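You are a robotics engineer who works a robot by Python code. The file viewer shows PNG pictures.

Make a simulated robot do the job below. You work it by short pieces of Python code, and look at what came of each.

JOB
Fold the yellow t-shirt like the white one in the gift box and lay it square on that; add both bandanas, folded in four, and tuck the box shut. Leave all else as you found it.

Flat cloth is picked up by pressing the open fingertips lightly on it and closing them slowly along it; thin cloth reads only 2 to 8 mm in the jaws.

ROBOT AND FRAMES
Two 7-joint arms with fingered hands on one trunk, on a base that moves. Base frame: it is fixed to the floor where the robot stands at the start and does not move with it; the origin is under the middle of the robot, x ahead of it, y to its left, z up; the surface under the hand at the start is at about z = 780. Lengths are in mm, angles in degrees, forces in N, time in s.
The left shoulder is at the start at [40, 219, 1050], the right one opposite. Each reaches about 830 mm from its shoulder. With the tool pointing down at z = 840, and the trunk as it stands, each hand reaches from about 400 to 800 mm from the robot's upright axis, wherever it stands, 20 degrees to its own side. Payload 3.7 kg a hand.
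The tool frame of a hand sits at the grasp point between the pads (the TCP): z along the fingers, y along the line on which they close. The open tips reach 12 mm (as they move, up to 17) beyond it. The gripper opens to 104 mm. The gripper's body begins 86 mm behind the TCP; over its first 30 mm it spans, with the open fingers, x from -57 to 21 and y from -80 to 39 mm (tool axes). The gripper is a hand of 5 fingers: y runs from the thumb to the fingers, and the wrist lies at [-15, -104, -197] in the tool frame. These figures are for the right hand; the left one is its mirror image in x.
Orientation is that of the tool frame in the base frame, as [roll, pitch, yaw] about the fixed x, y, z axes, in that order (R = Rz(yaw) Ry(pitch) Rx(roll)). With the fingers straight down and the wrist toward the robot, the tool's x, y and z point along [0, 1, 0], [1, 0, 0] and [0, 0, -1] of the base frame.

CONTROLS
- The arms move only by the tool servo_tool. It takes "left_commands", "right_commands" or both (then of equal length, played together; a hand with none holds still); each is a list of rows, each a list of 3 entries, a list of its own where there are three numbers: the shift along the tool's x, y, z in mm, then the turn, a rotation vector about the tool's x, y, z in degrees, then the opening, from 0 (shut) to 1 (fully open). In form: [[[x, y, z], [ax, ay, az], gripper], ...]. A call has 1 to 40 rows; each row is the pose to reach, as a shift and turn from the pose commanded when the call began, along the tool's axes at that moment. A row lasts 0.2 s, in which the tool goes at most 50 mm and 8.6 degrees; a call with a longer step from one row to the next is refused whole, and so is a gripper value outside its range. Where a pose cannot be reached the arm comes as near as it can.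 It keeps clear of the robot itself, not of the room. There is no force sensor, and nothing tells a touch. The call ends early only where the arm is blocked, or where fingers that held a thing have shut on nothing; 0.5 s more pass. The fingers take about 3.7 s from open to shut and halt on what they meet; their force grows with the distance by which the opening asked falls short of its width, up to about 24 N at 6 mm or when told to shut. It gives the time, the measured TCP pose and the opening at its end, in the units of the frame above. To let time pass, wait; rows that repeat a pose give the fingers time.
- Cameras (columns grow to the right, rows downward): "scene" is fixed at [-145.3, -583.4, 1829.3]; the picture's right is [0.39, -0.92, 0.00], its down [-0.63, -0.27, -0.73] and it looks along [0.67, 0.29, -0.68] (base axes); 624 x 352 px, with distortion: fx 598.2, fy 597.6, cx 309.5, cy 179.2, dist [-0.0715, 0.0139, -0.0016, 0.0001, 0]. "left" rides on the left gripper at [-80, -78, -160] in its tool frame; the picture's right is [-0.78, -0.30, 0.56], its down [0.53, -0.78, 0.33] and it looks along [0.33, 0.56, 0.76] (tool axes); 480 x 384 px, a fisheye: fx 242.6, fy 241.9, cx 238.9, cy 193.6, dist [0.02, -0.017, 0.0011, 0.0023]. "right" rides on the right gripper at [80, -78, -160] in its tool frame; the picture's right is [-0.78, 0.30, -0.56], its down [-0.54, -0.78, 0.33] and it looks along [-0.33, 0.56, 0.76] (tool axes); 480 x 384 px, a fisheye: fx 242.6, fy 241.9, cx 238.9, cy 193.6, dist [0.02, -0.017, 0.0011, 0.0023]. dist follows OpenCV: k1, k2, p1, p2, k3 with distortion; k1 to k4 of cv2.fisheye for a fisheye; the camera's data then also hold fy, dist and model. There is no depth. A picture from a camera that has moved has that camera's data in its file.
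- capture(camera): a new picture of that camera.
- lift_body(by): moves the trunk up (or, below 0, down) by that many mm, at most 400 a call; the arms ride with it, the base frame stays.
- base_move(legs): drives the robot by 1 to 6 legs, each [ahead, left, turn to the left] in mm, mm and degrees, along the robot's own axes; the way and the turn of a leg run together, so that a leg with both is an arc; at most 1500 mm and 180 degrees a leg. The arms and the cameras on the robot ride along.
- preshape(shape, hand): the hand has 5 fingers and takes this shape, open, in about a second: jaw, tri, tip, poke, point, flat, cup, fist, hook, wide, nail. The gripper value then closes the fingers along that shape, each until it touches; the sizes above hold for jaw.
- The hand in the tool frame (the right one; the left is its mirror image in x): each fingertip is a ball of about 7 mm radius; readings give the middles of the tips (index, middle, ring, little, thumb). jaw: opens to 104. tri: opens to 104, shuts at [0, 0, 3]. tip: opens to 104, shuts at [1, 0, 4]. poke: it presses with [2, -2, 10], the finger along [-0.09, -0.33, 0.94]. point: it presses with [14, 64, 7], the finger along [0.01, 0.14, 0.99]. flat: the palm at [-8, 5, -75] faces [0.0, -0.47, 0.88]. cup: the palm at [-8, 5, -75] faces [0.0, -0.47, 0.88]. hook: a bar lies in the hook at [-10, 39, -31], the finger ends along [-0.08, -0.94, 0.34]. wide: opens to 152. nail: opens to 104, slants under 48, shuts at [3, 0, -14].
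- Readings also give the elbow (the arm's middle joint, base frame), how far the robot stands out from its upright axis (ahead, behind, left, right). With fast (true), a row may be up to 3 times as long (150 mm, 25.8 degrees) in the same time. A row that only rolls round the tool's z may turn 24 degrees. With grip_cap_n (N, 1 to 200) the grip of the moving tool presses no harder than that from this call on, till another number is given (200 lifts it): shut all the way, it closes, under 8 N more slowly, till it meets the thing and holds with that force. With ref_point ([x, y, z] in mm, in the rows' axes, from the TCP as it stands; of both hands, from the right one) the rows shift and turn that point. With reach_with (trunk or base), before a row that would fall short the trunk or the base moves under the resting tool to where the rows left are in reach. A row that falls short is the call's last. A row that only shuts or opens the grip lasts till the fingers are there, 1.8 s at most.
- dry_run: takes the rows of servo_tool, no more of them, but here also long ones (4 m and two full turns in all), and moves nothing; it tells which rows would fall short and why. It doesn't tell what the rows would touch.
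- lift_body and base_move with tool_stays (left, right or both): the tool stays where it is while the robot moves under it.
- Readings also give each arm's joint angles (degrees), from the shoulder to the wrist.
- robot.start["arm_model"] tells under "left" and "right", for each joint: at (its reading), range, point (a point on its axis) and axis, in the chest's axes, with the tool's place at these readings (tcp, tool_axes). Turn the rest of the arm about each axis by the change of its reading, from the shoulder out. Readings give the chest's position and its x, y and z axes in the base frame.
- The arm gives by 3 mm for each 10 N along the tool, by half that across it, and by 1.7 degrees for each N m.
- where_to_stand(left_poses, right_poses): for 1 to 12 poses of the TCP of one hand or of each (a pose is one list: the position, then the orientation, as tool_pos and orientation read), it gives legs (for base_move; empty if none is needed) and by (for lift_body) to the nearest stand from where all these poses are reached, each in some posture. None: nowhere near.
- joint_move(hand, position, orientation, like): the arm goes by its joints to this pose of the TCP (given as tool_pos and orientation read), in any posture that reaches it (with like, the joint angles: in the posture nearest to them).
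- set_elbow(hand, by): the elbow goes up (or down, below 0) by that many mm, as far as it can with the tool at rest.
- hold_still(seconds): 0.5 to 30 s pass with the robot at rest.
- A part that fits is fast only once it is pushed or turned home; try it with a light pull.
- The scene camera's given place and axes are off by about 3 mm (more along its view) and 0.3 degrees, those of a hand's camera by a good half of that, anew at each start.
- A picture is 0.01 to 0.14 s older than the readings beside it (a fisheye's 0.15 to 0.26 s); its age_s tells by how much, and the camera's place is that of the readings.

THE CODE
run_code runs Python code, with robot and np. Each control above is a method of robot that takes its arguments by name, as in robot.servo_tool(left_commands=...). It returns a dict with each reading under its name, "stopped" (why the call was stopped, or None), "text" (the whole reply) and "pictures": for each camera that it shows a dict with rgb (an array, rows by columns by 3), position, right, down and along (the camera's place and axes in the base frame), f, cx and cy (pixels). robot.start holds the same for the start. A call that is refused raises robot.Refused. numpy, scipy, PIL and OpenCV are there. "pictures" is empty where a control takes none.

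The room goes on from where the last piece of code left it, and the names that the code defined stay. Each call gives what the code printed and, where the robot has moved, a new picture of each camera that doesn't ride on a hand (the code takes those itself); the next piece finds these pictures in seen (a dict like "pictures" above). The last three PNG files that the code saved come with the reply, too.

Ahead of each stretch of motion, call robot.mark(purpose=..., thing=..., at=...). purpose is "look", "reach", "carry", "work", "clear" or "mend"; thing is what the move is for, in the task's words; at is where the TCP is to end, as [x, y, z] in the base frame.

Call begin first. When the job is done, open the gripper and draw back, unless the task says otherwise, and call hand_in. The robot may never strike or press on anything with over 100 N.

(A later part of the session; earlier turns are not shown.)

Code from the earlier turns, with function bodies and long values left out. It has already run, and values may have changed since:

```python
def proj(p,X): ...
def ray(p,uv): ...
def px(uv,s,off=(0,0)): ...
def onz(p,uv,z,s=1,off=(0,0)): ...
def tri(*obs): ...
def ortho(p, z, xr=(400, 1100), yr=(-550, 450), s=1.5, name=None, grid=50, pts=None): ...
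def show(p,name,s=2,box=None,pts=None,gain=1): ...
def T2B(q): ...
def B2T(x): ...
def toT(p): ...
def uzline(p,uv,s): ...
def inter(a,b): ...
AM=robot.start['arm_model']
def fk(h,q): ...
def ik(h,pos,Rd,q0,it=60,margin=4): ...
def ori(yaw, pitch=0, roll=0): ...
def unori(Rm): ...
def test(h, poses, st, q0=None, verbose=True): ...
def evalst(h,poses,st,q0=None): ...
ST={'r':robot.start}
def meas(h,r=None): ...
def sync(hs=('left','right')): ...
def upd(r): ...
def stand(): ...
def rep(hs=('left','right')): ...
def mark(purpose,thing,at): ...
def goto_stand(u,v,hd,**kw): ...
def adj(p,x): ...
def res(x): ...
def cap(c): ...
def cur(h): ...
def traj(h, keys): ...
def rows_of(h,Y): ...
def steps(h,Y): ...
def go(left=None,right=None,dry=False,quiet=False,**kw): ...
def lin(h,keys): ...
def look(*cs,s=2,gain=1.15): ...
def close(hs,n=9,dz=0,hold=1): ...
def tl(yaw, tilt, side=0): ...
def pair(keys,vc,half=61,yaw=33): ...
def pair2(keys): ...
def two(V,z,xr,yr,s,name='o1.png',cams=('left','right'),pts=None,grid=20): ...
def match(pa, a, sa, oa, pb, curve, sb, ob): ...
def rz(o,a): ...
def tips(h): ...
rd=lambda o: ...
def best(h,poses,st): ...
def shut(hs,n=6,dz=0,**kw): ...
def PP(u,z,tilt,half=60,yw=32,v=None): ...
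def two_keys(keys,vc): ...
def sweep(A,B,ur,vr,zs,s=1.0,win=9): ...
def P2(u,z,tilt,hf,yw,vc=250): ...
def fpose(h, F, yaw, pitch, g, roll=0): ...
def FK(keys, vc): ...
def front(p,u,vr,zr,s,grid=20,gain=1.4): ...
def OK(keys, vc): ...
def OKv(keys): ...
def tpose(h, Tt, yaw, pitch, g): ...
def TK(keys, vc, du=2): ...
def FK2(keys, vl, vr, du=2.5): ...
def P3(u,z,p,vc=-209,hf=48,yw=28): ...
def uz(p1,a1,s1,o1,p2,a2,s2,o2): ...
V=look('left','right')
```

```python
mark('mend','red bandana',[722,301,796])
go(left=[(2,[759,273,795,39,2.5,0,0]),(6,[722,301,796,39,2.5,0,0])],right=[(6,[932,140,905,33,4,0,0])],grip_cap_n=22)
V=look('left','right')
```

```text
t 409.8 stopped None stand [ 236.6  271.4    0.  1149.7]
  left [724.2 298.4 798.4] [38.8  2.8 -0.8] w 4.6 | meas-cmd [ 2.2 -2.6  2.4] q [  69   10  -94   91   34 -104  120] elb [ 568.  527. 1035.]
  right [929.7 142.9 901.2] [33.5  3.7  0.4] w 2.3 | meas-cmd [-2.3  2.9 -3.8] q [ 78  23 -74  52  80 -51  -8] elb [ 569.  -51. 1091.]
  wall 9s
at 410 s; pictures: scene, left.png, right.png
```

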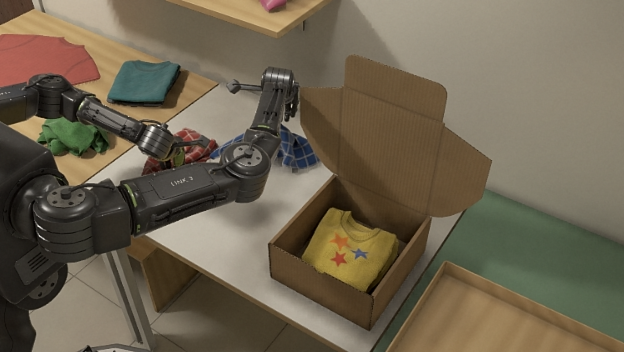

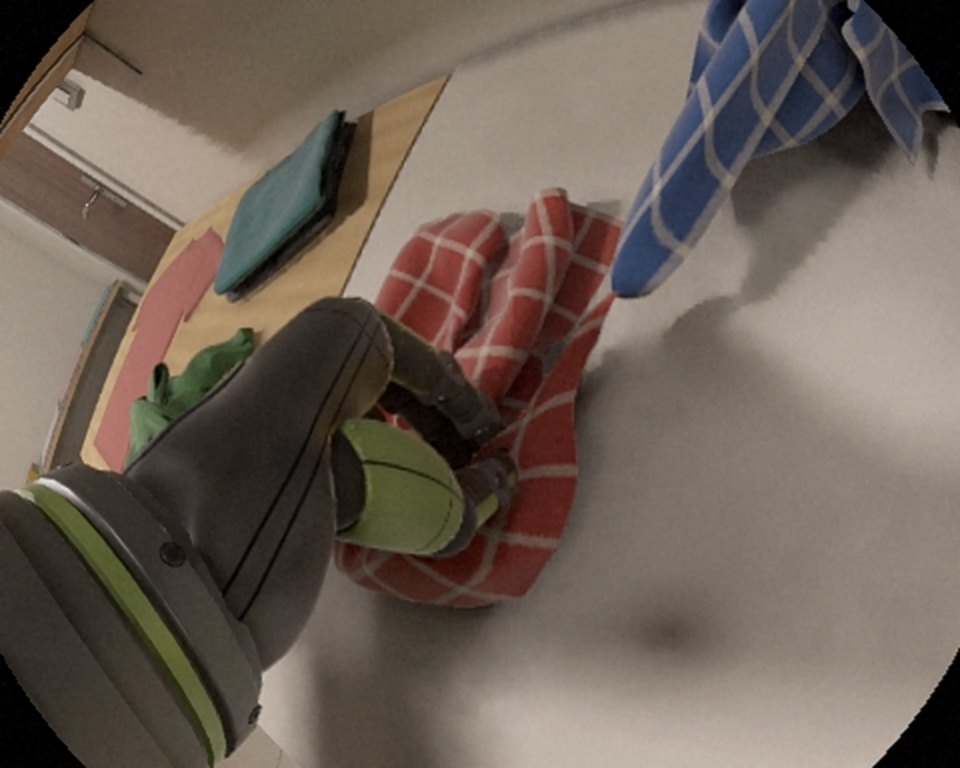

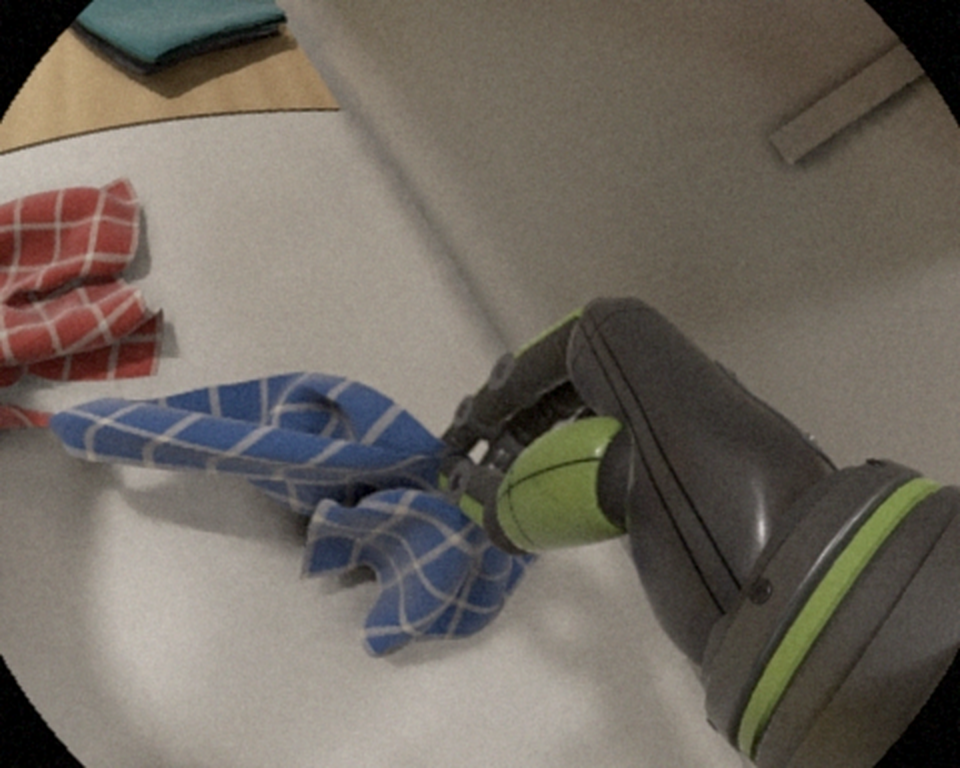

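```python
ims=[cap('left') for _ in range(1)]
show(V['left'],'a.png',s=14,box=(275,110,345,185),gain=1.5)
show(V['right'],'b.png',s=14,box=(0,180,75,245),gain=1.5)
print(tri((V['left'],(613,294),2),(V['right'],(52,421),2)))
print(ST['r']['left_fingertips'],ST['r']['right_fingertips'])
```

```text
(array([793. , 253.8, 820.2]), [1.5, 1.5])
[[-5.4, 12.2, 3.7], [11.0, 10.0, 4.4], [27.8, 4.8, -0.1], [42.3, 7.3, -12.2], [-3.4, 0.1, -0.1]] [[4.4, 11.1, 4.3], [-10.5, 4.7, 2.5], [-27.8, 2.7, -0.2], [-43.0, 4.0, -12.3], [0.7, -3.2, 0.5]]
at 410 s; pictures: a.png, b.png
```

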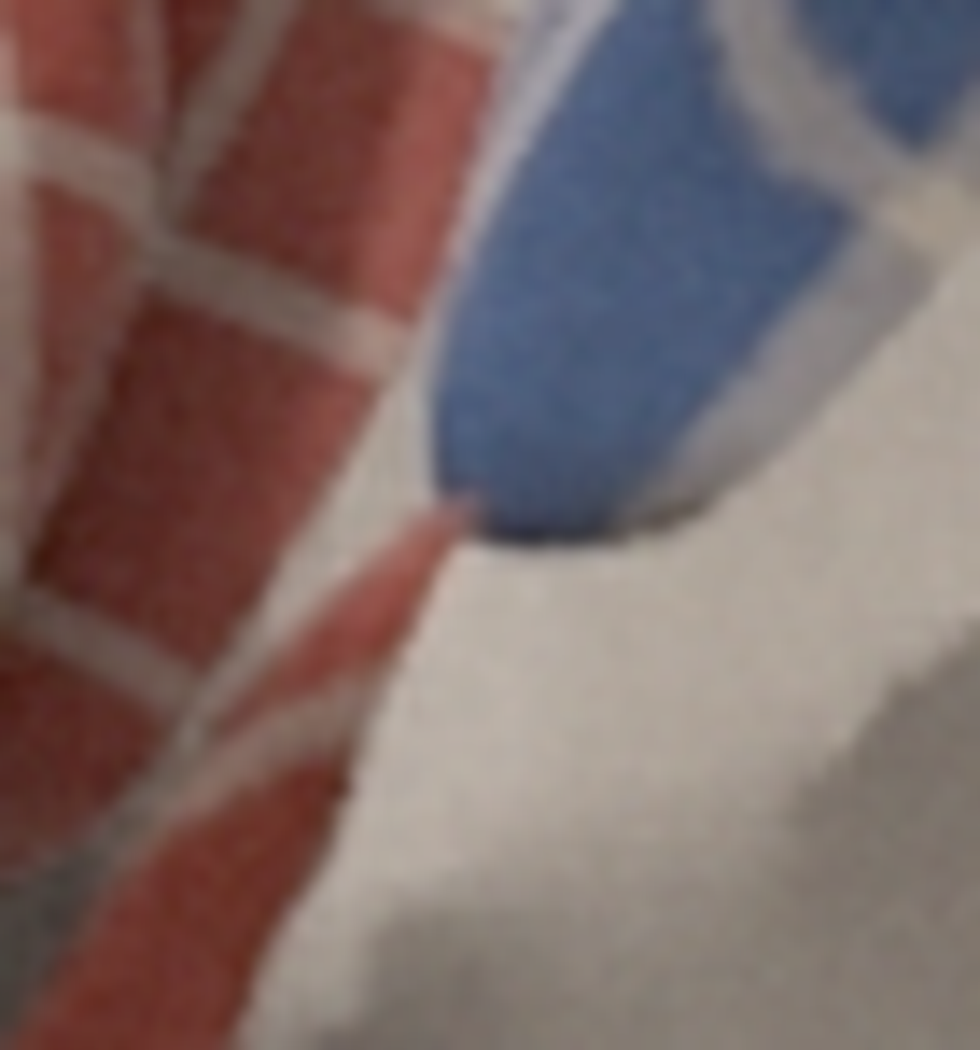

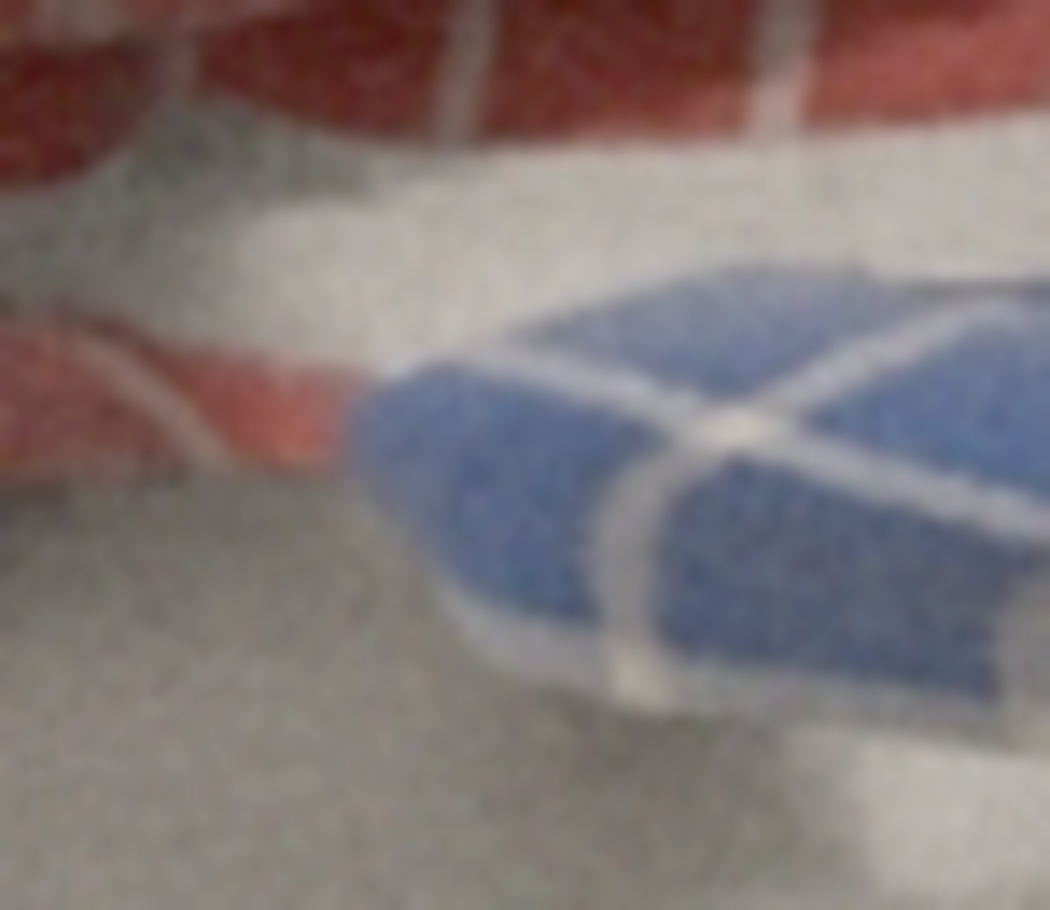

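```python
import os,glob
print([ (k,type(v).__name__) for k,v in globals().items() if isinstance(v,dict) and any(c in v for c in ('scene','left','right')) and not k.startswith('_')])
print(sorted(glob.glob('*.png'),key=os.path.getmtime))
p0=robot.start['pictures']
print(p0.keys())
from PIL import Image
im=Image.fromarray(p0['scene']['rgb']); im.crop((140,80,340,210)).resize((1600,1040),Image.BICUBIC).save('a.png')
```

```text
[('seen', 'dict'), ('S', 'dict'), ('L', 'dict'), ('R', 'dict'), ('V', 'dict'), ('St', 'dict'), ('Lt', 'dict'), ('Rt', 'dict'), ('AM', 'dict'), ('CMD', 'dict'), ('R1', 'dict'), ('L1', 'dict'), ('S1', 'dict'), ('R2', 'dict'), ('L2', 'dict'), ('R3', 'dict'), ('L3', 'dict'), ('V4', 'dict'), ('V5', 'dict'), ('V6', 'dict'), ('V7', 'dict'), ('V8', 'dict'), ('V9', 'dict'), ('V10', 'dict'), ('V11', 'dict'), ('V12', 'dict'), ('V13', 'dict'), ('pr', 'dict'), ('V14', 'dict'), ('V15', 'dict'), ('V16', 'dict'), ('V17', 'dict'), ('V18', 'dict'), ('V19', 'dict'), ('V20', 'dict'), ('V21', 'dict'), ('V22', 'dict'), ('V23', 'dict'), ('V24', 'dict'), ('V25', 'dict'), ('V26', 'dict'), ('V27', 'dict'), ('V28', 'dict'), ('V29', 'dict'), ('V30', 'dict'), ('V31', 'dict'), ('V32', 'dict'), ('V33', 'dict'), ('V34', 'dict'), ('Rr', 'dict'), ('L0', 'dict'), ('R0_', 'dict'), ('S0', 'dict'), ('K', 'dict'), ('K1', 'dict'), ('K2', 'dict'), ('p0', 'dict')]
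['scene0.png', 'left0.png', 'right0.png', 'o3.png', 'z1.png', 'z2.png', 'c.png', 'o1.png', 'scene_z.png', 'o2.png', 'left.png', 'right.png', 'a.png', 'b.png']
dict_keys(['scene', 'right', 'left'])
at 410 s; pictures: a.png
```

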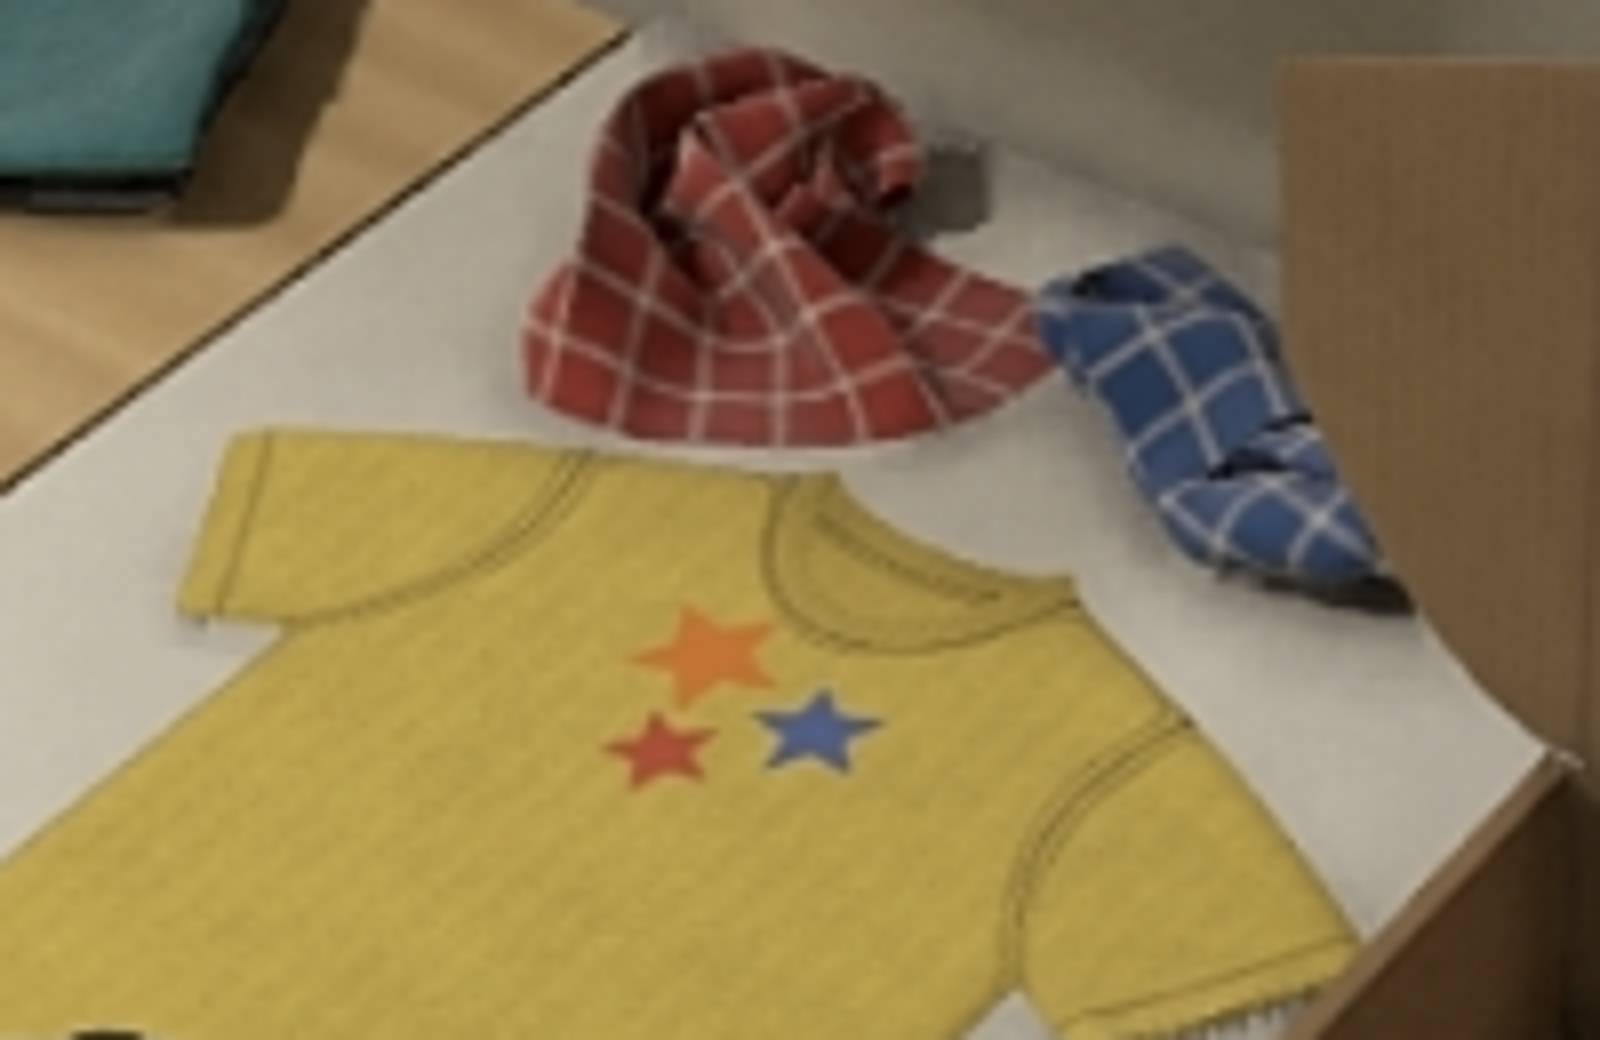

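```python
mark('mend','red bandana',[704,314,794])
go(left=[(4,[704,314,794,39,2.5,0,0])],right=[(4,[932,140,905,33,4,0,0])],grip_cap_n=200)
V=look('left','right')
print(ST['r']['left_fingertips'],ST['r']['right_fingertips'])
```

```text
t 411.7 stopped None stand [ 236.6  271.4    0.  1149.7]
  left [706.4 311.9 796.4] [38.7  2.8 -0.8] w 2.6 | meas-cmd [ 2.4 -2.1  2.4] q [  68   13  -94   97   34 -106  122] elb [ 564.  543. 1030.]
  right [929.3 143.6 901. ] [33.7  3.6  0.4] w 0.7 | meas-cmd [-2.7  3.6 -4. ] q [ 78  23 -74  52  80 -51  -8] elb [ 569.  -51. 1091.]
  wall 7s
[[-6.9, 15.7, 6.3], [11.0, 2.1, -0.2], [28.0, 3.7, 0.9], [42.1, 6.0, -11.9], [-9.3, 6.0, -3.2]] [[1.8, 8.8, 3.4], [-10.4, 0.3, -0.1], [-28.5, 2.4, -0.3], [-42.7, 4.0, -12.4], [10.4, 0.2, -0.3]]
at 412 s; pictures: scene, left.png, right.png
```

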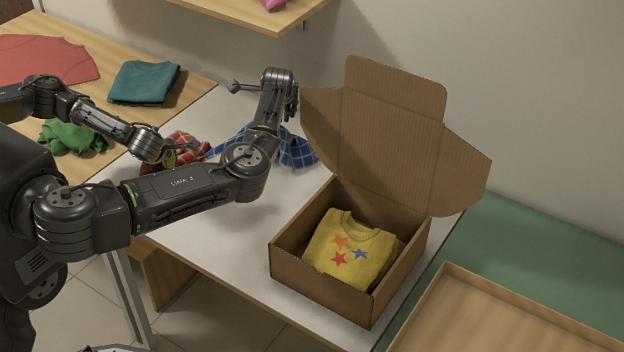

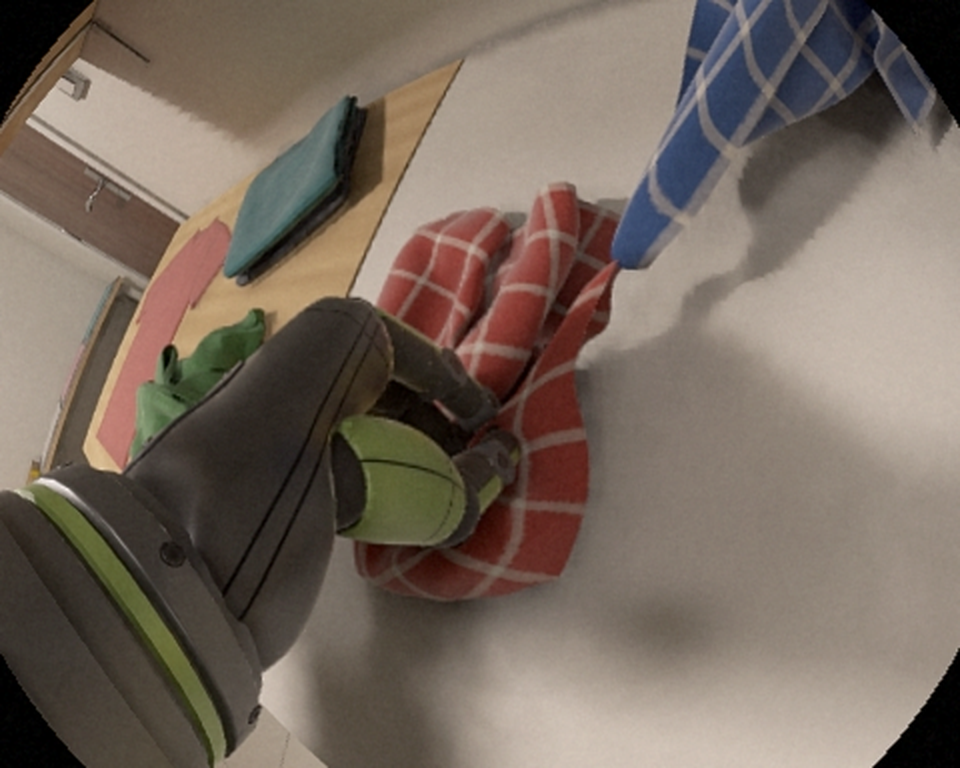

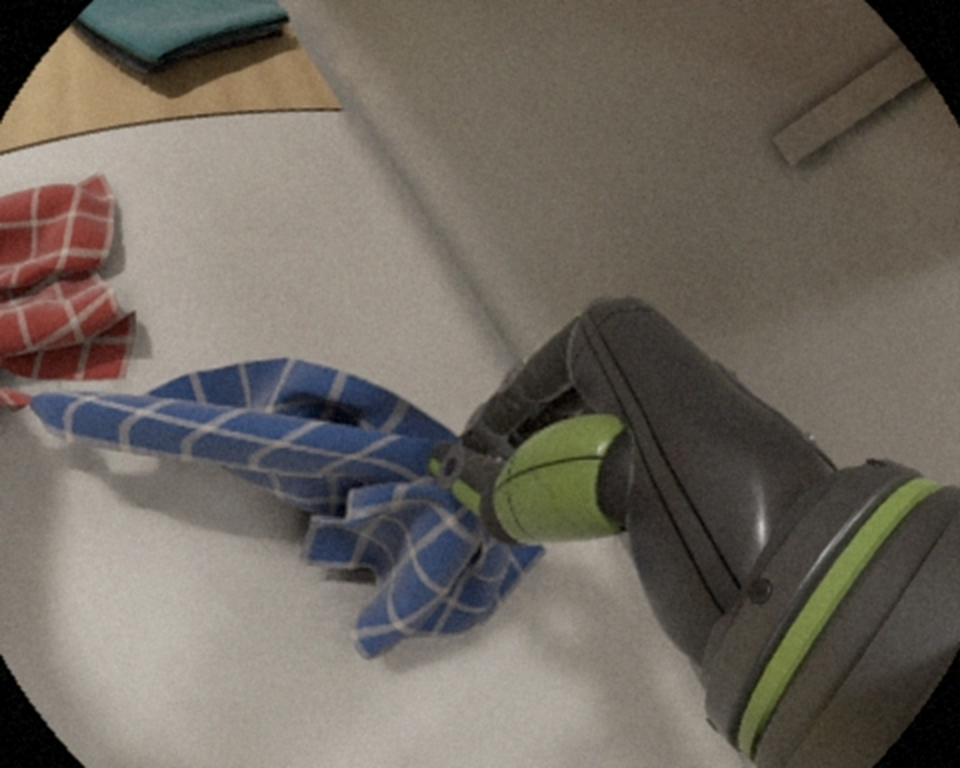

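```python
def avg(c,n=6):
    ps=[cap(c) for _ in range(n)]
    p=dict(ps[0]); p['rgb']=np.mean([q['rgb'].astype(float) for q in ps],0).astype(np.uint8); return p
La=avg('left'); Ra=avg('right')
show(La,'a.png',s=16,box=(280,100,340,165),gain=1.5)
show(Ra,'b.png',s=16,box=(0,175,60,230),gain=1.5)
rep()
```

```text
t 411.7 stopped None stand [ 236.6  271.4    0.  1149.7]
  left [706.4 311.9 796.4] [38.7  2.8 -0.8] w 2.6 | meas-cmd [ 2.4 -2.1  2.4] q [  68   13  -94   97   34 -106  122] elb [ 564.  543. 1030.]
  right [929.3 143.6 901. ] [33.7  3.6  0.4] w 0.7 | meas-cmd [-2.7  3.6 -4. ] q [ 78  23 -74  52  80 -51  -8] elb [ 569.  -51. 1091.]
at 412 s; pictures: a.png, b.png
```

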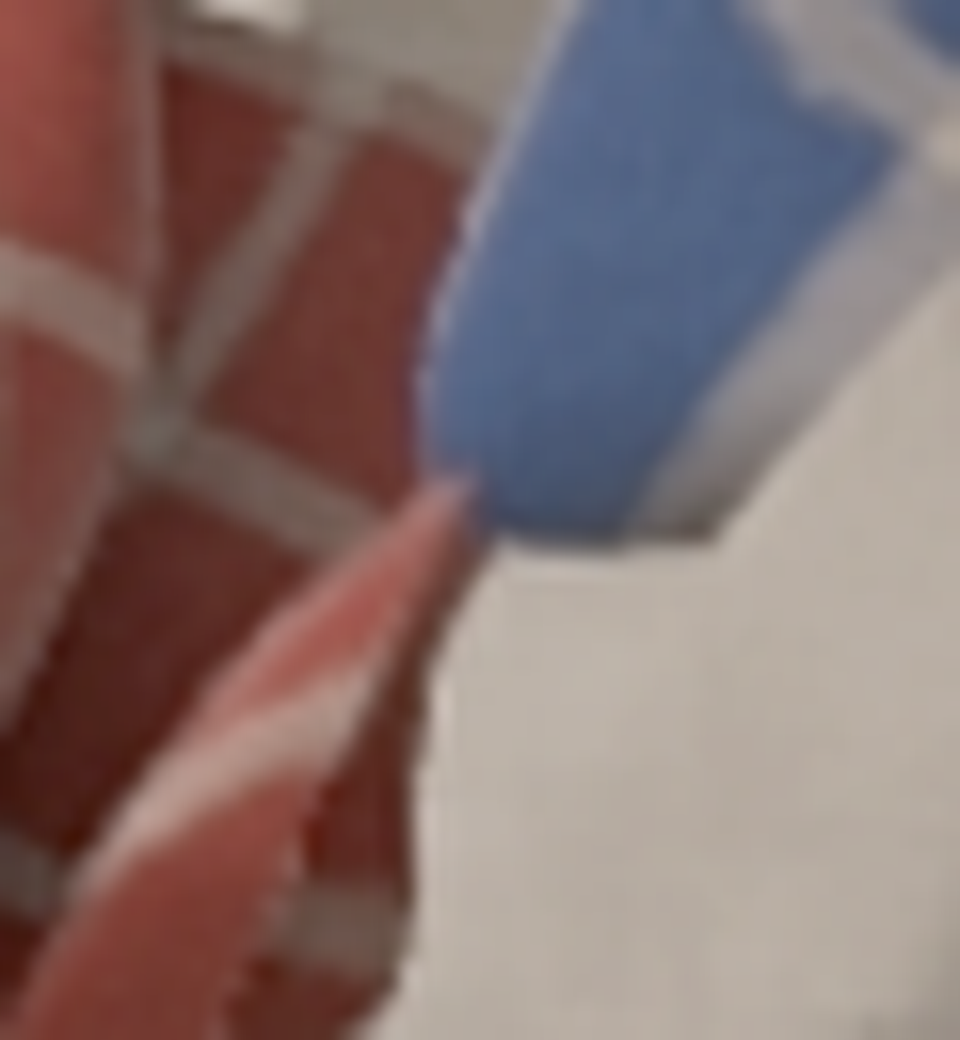

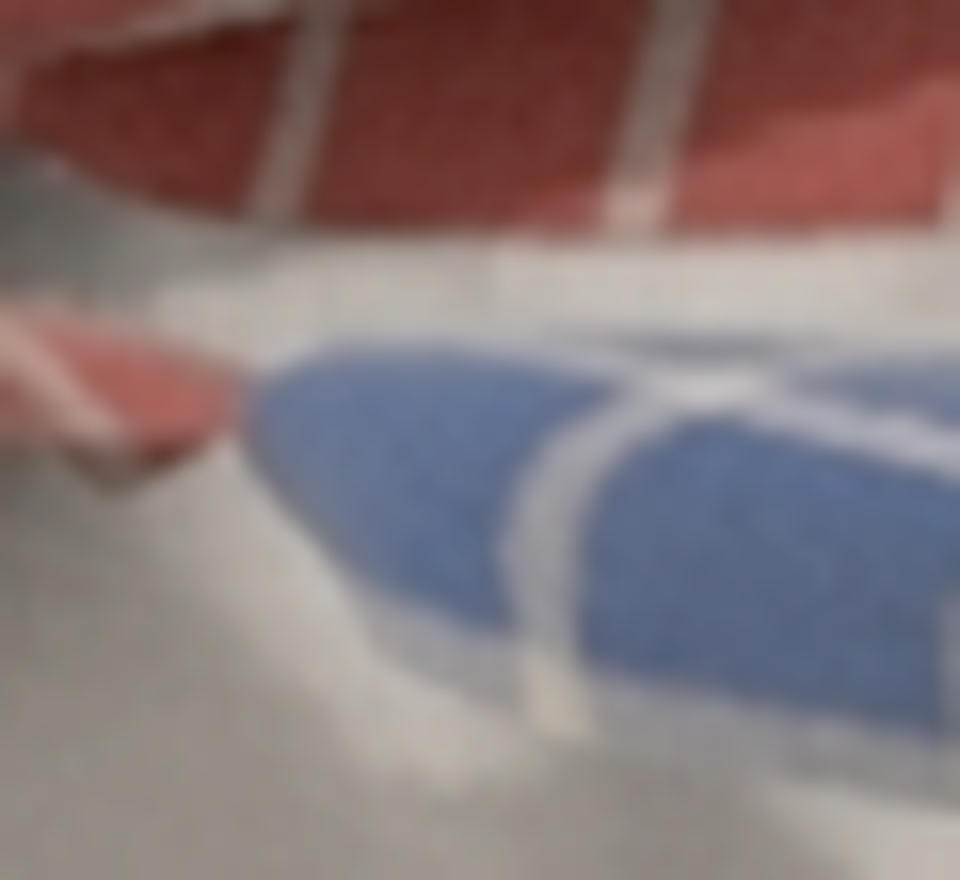

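```python
mark('clear','red bandana',[706,305,880])
go(right=[(5,[885,160,890,30,4,0,0])],left=[(5,[706,312,793,39,2.5,0,0])],grip_cap_n=14)
go(left=[(3,[706,312,794,39,2.5,0,.3]),(6,[704,310,835,30,2.5,0,.35]),(11,[715,290,900,0,2.5,0,.35])])
V=look('scene','left','right')
print(ST['r']['left_fingertips'],ST['r']['right_fingertips'])
```

```text
t 413.9 stopped None stand [ 236.6  271.4    0.  1149.7]
  left [705.3 312.6 792.4] [39.   2.6 -0.1] w 0.0 | meas-cmd [-0.7  0.6 -0.6] q [  68   13  -94   96   34 -106  122] elb [ 564.  542. 1028.]
  right [885.6 158.8 889.9] [30.   3.9 -0.1] w 0.0 | meas-cmd [ 0.6 -1.2 -0.1] q [ 75  30 -77  71  67 -51  13] elb [ 552.  -86. 1082.]
  wall 8s
t 417.8 stopped None stand [ 236.6  271.4    0.  1149.4]
  left [714.4 290.  899.5] [-0.1  2.7 -0.1] w 35.3 | meas-cmd [-0.6  0.  -0.5] q [ 82  23 -92 112  41 -88  90] elb [ 572.  598. 1106.]
  wall 23s
[[-5.2, 24.8, 3.2], [11.1, 25.1, 4.0], [28.5, 25.1, -0.1], [43.2, 28.2, -12.1], [-0.5, -25.3, 3.1]] [[5.3, 10.8, 4.6], [-9.6, 0.5, 1.8], [-28.3, 1.4, 0.5], [-43.4, 2.8, -11.1], [11.5, 1.6, 0.4]]
at 418 s; pictures: scene, scene_z.png, left.png, right.png
```

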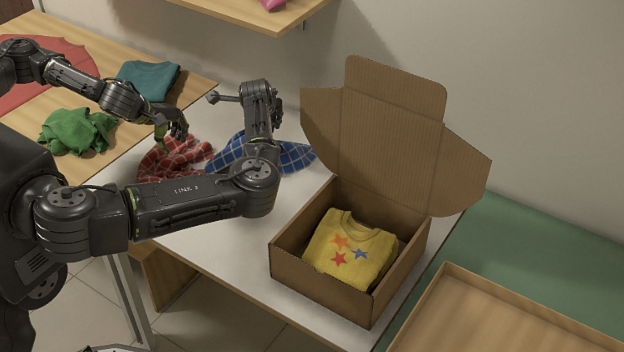

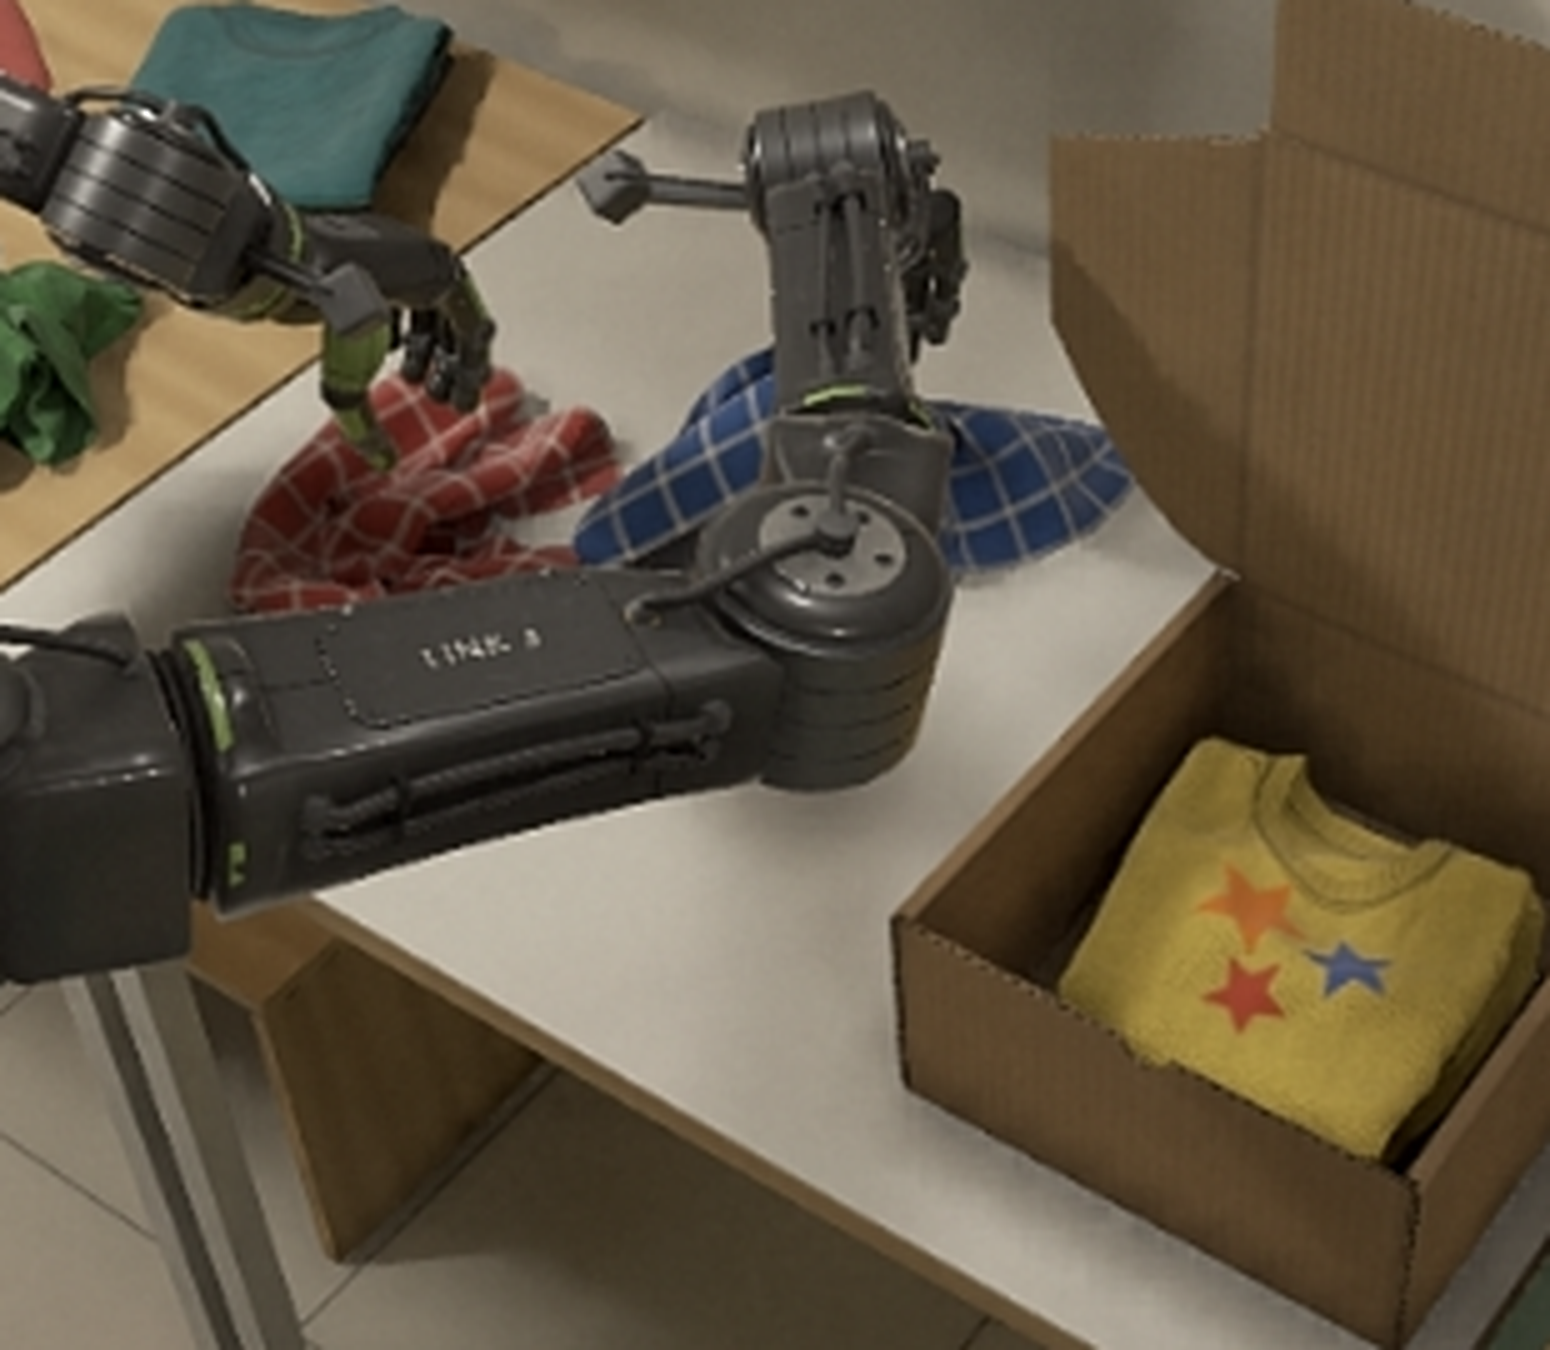

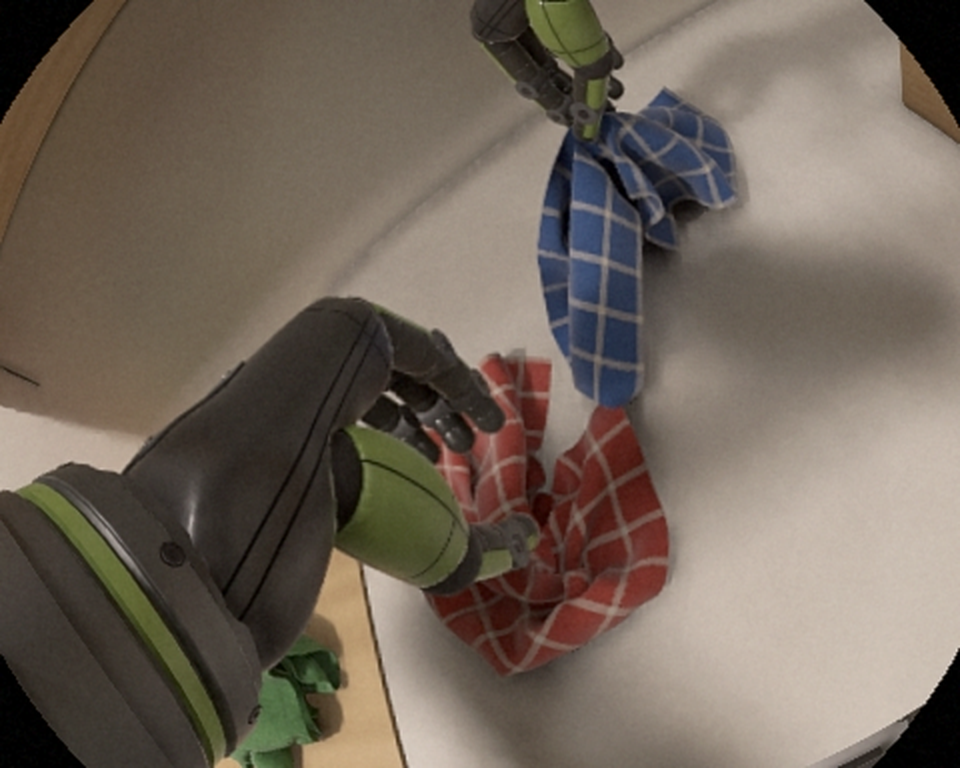

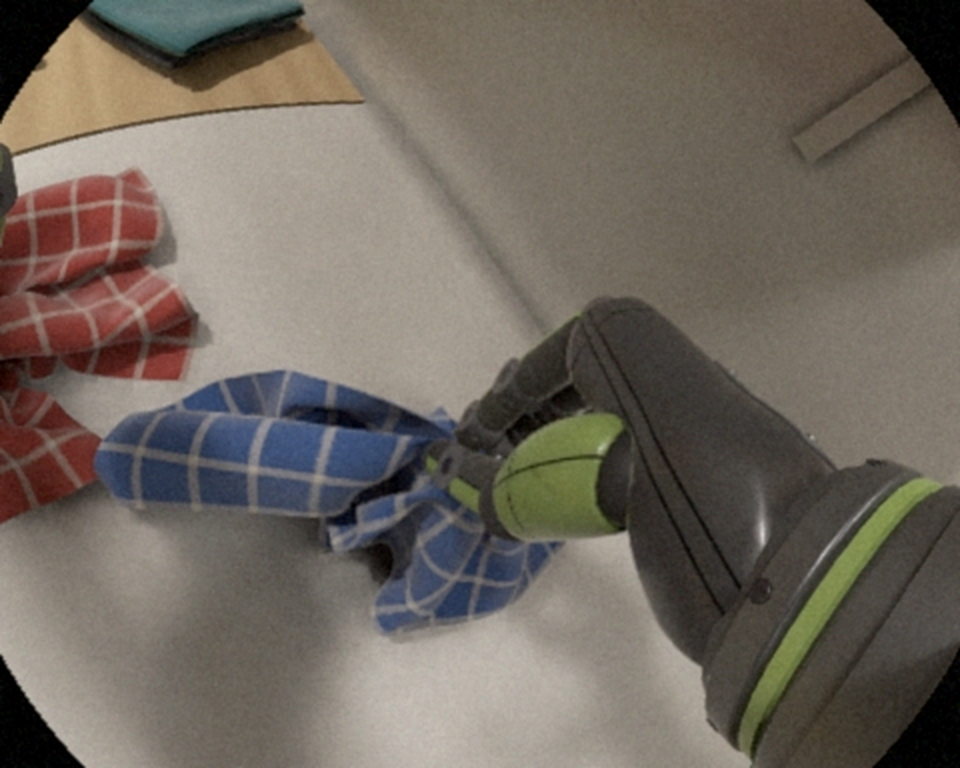

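```python
La=avg('left'); Ra=avg('right')
show(La,'a.png',s=8,box=(255,30,385,215),gain=1.6)
show(Ra,'b.png',s=6,box=(30,170,300,330),gain=1.7)
p0=robot.start['pictures']
ims=[]
for c in ('left','right'):
    ims.append(np.array(Image.fromarray(p0[c]['rgb']).resize((960,768),Image.BICUBIC)))
Image.fromarray(np.hstack(ims)).save('c.png')
```

```text
at 418 s; pictures: a.png, b.png, c.png
```

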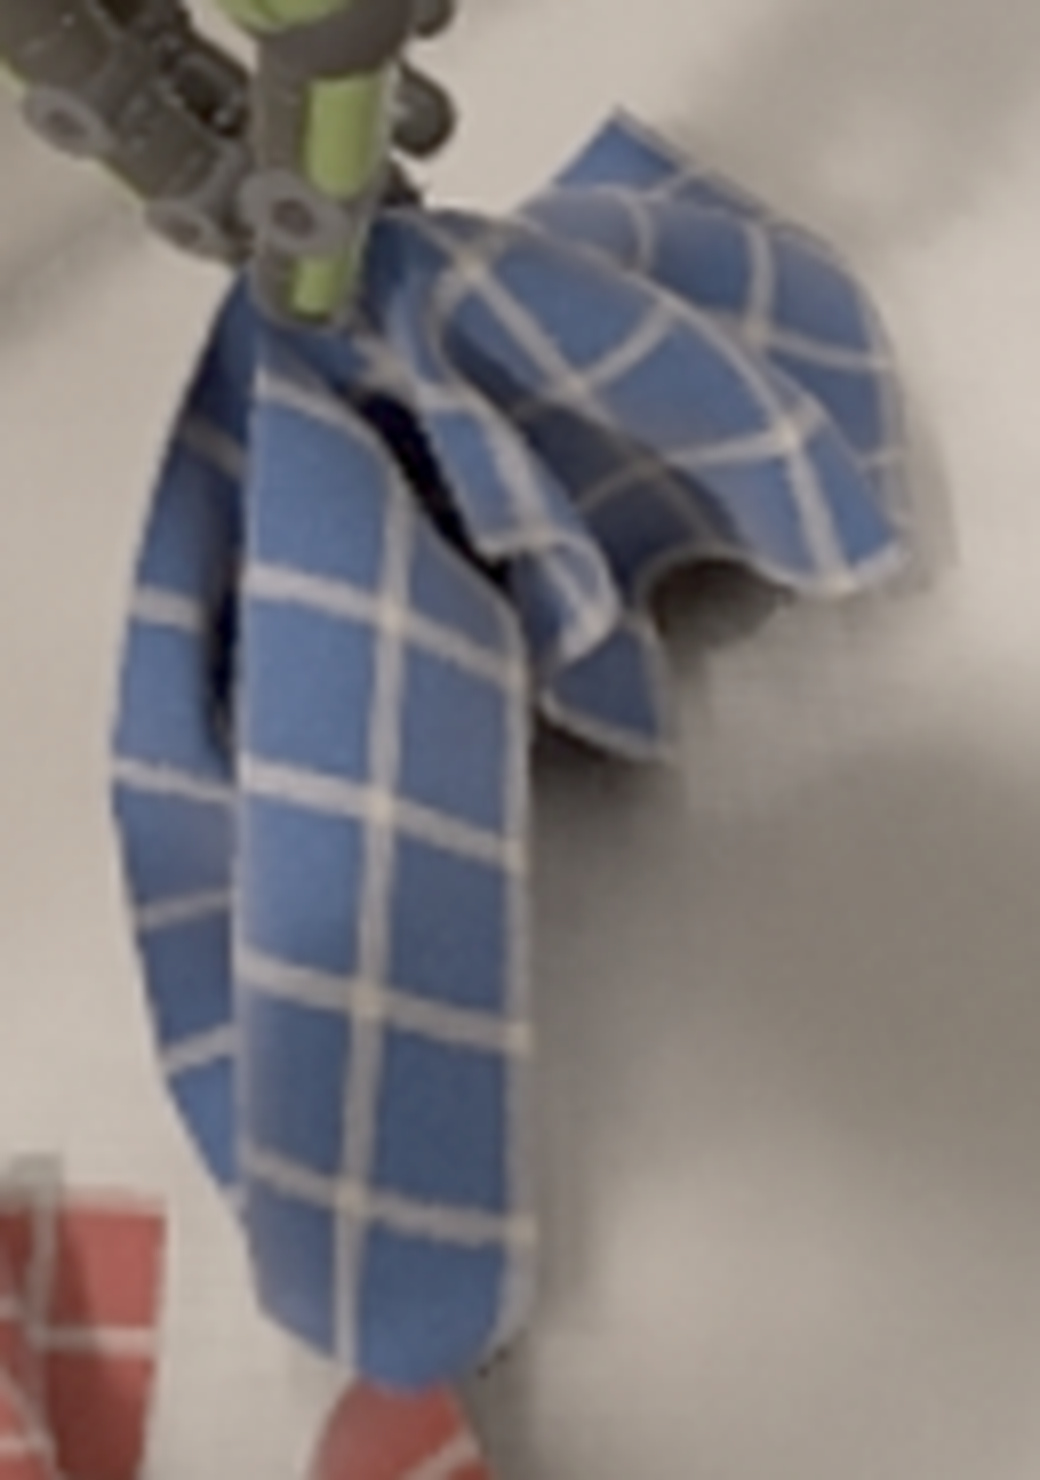

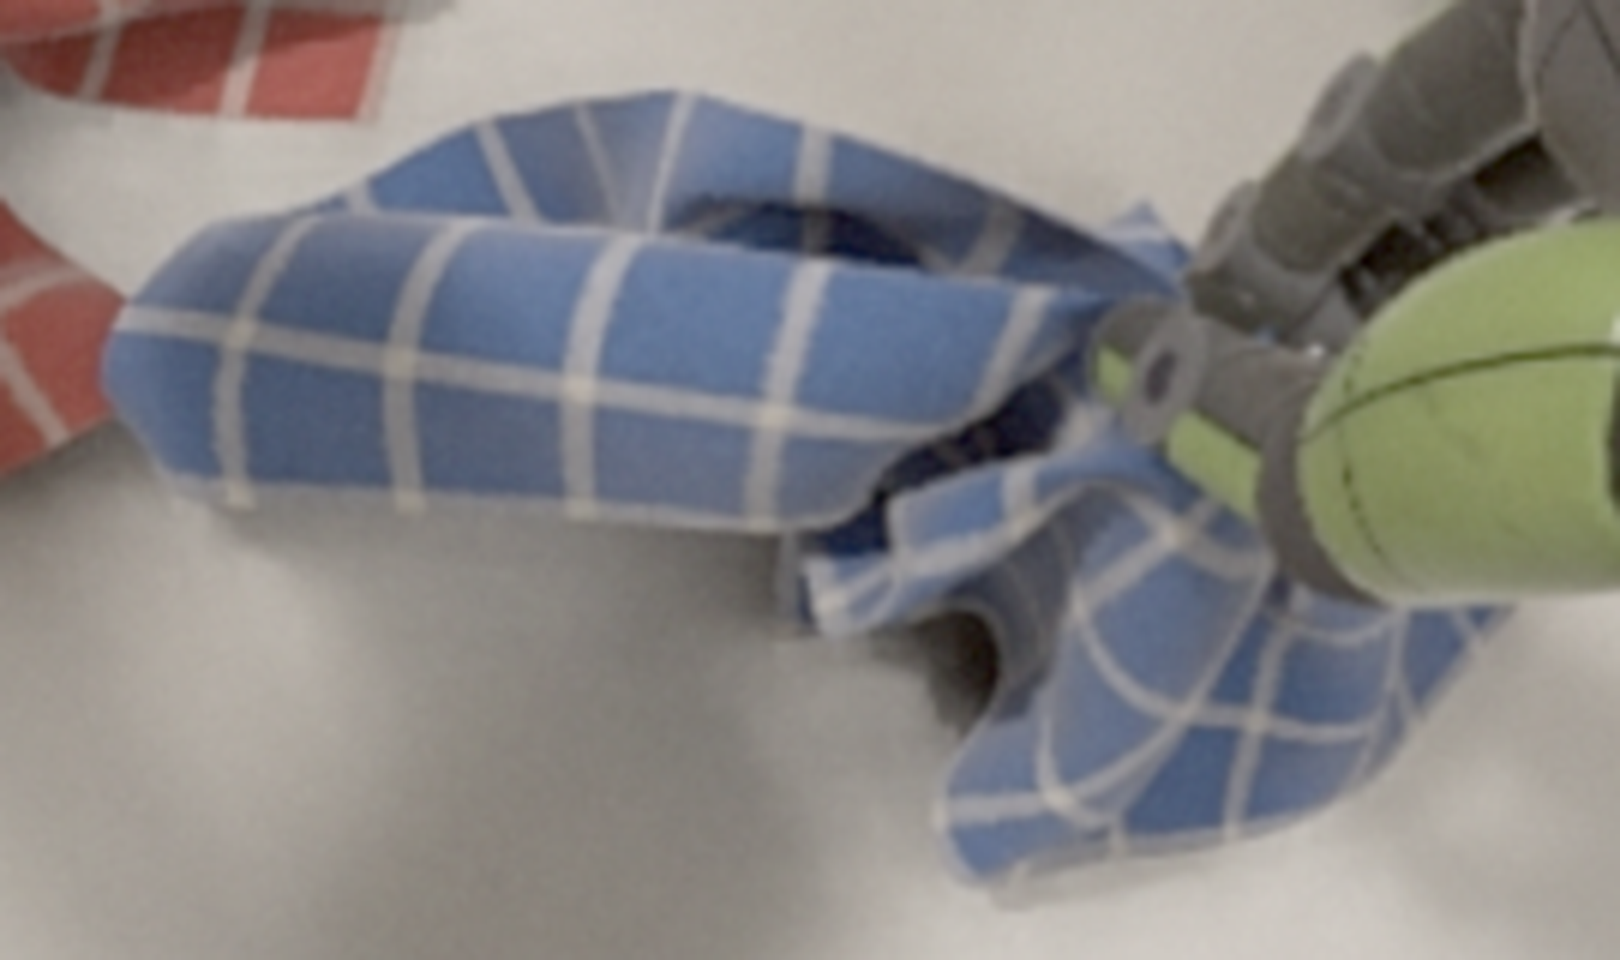

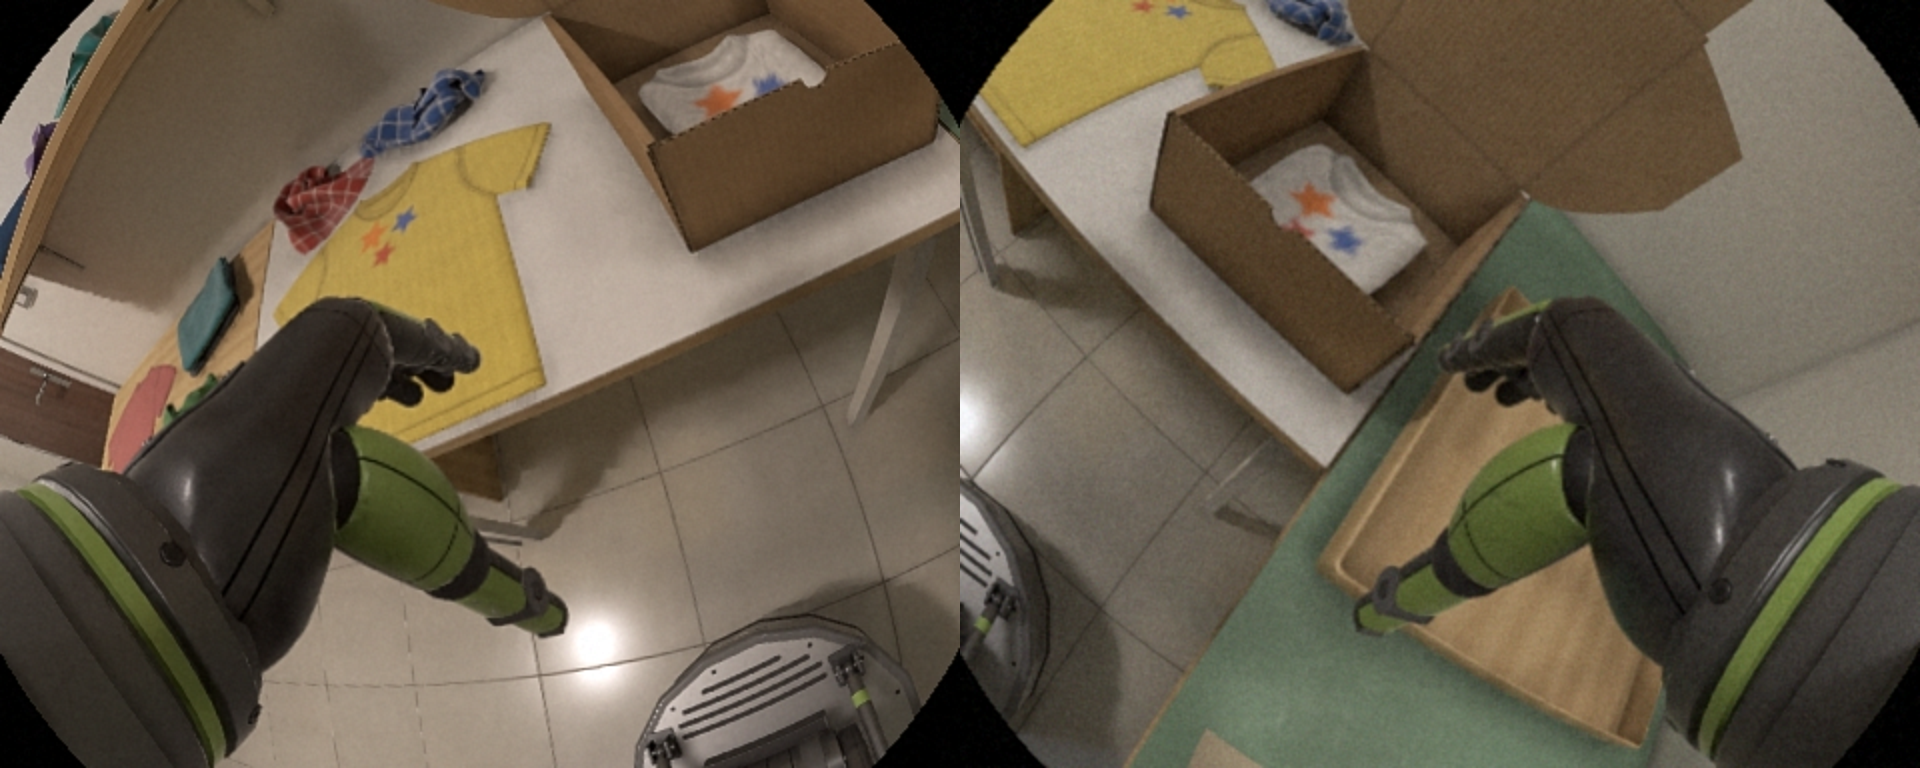

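```python
print(onz(V['left'],(667,90),783,2), onz(V['left'],(678,250),783,2), onz(V['right'],(440,410),785,2), onz(V['left'],(550,360),783,2))
mark('work','blue bandana',[600,150,800])
go(right=[(4,[815,160,950,28,4,0,0]),(8,[730,150,935,24,4,0,0]),(12,[650,145,865,20,4,0,0]),(16,[598,145,802,20,4,0,0])],
   left=[(5,[725,350,925,-15,2.5,0,.35]),(16,[800,340,930,-28,2.5,0,.35])])
V=look('scene','left','right')
```

```text
[1015.35524512   48.07609872  783.        ] [848.90492569 154.38510815 783.        ] [975.43944048 190.20602874 785.        ] [832.5152054  274.30631582 783.        ]
t 421.5 stopped None stand [ 236.6  271.4    0.  1148.5]
  left [799.2 340.2 929.2] [-27.9   2.3   0. ] w 35.3 | meas-cmd [-0.8  0.2 -0.8] q [ 86  34 -89  96  62 -57  41] elb [ 548.  655. 1130.]
  right [598.  144.7 802.2] [20.2  3.9 -0. ] w 0.0 | meas-cmd [ 0.  -0.3  0.2] q [ 54  55 -90 135  16 -68  71] elb [ 434. -195. 1032.]
  wall 16s
at 422 s; pictures: scene, scene_z.png, left.png, right.png
```

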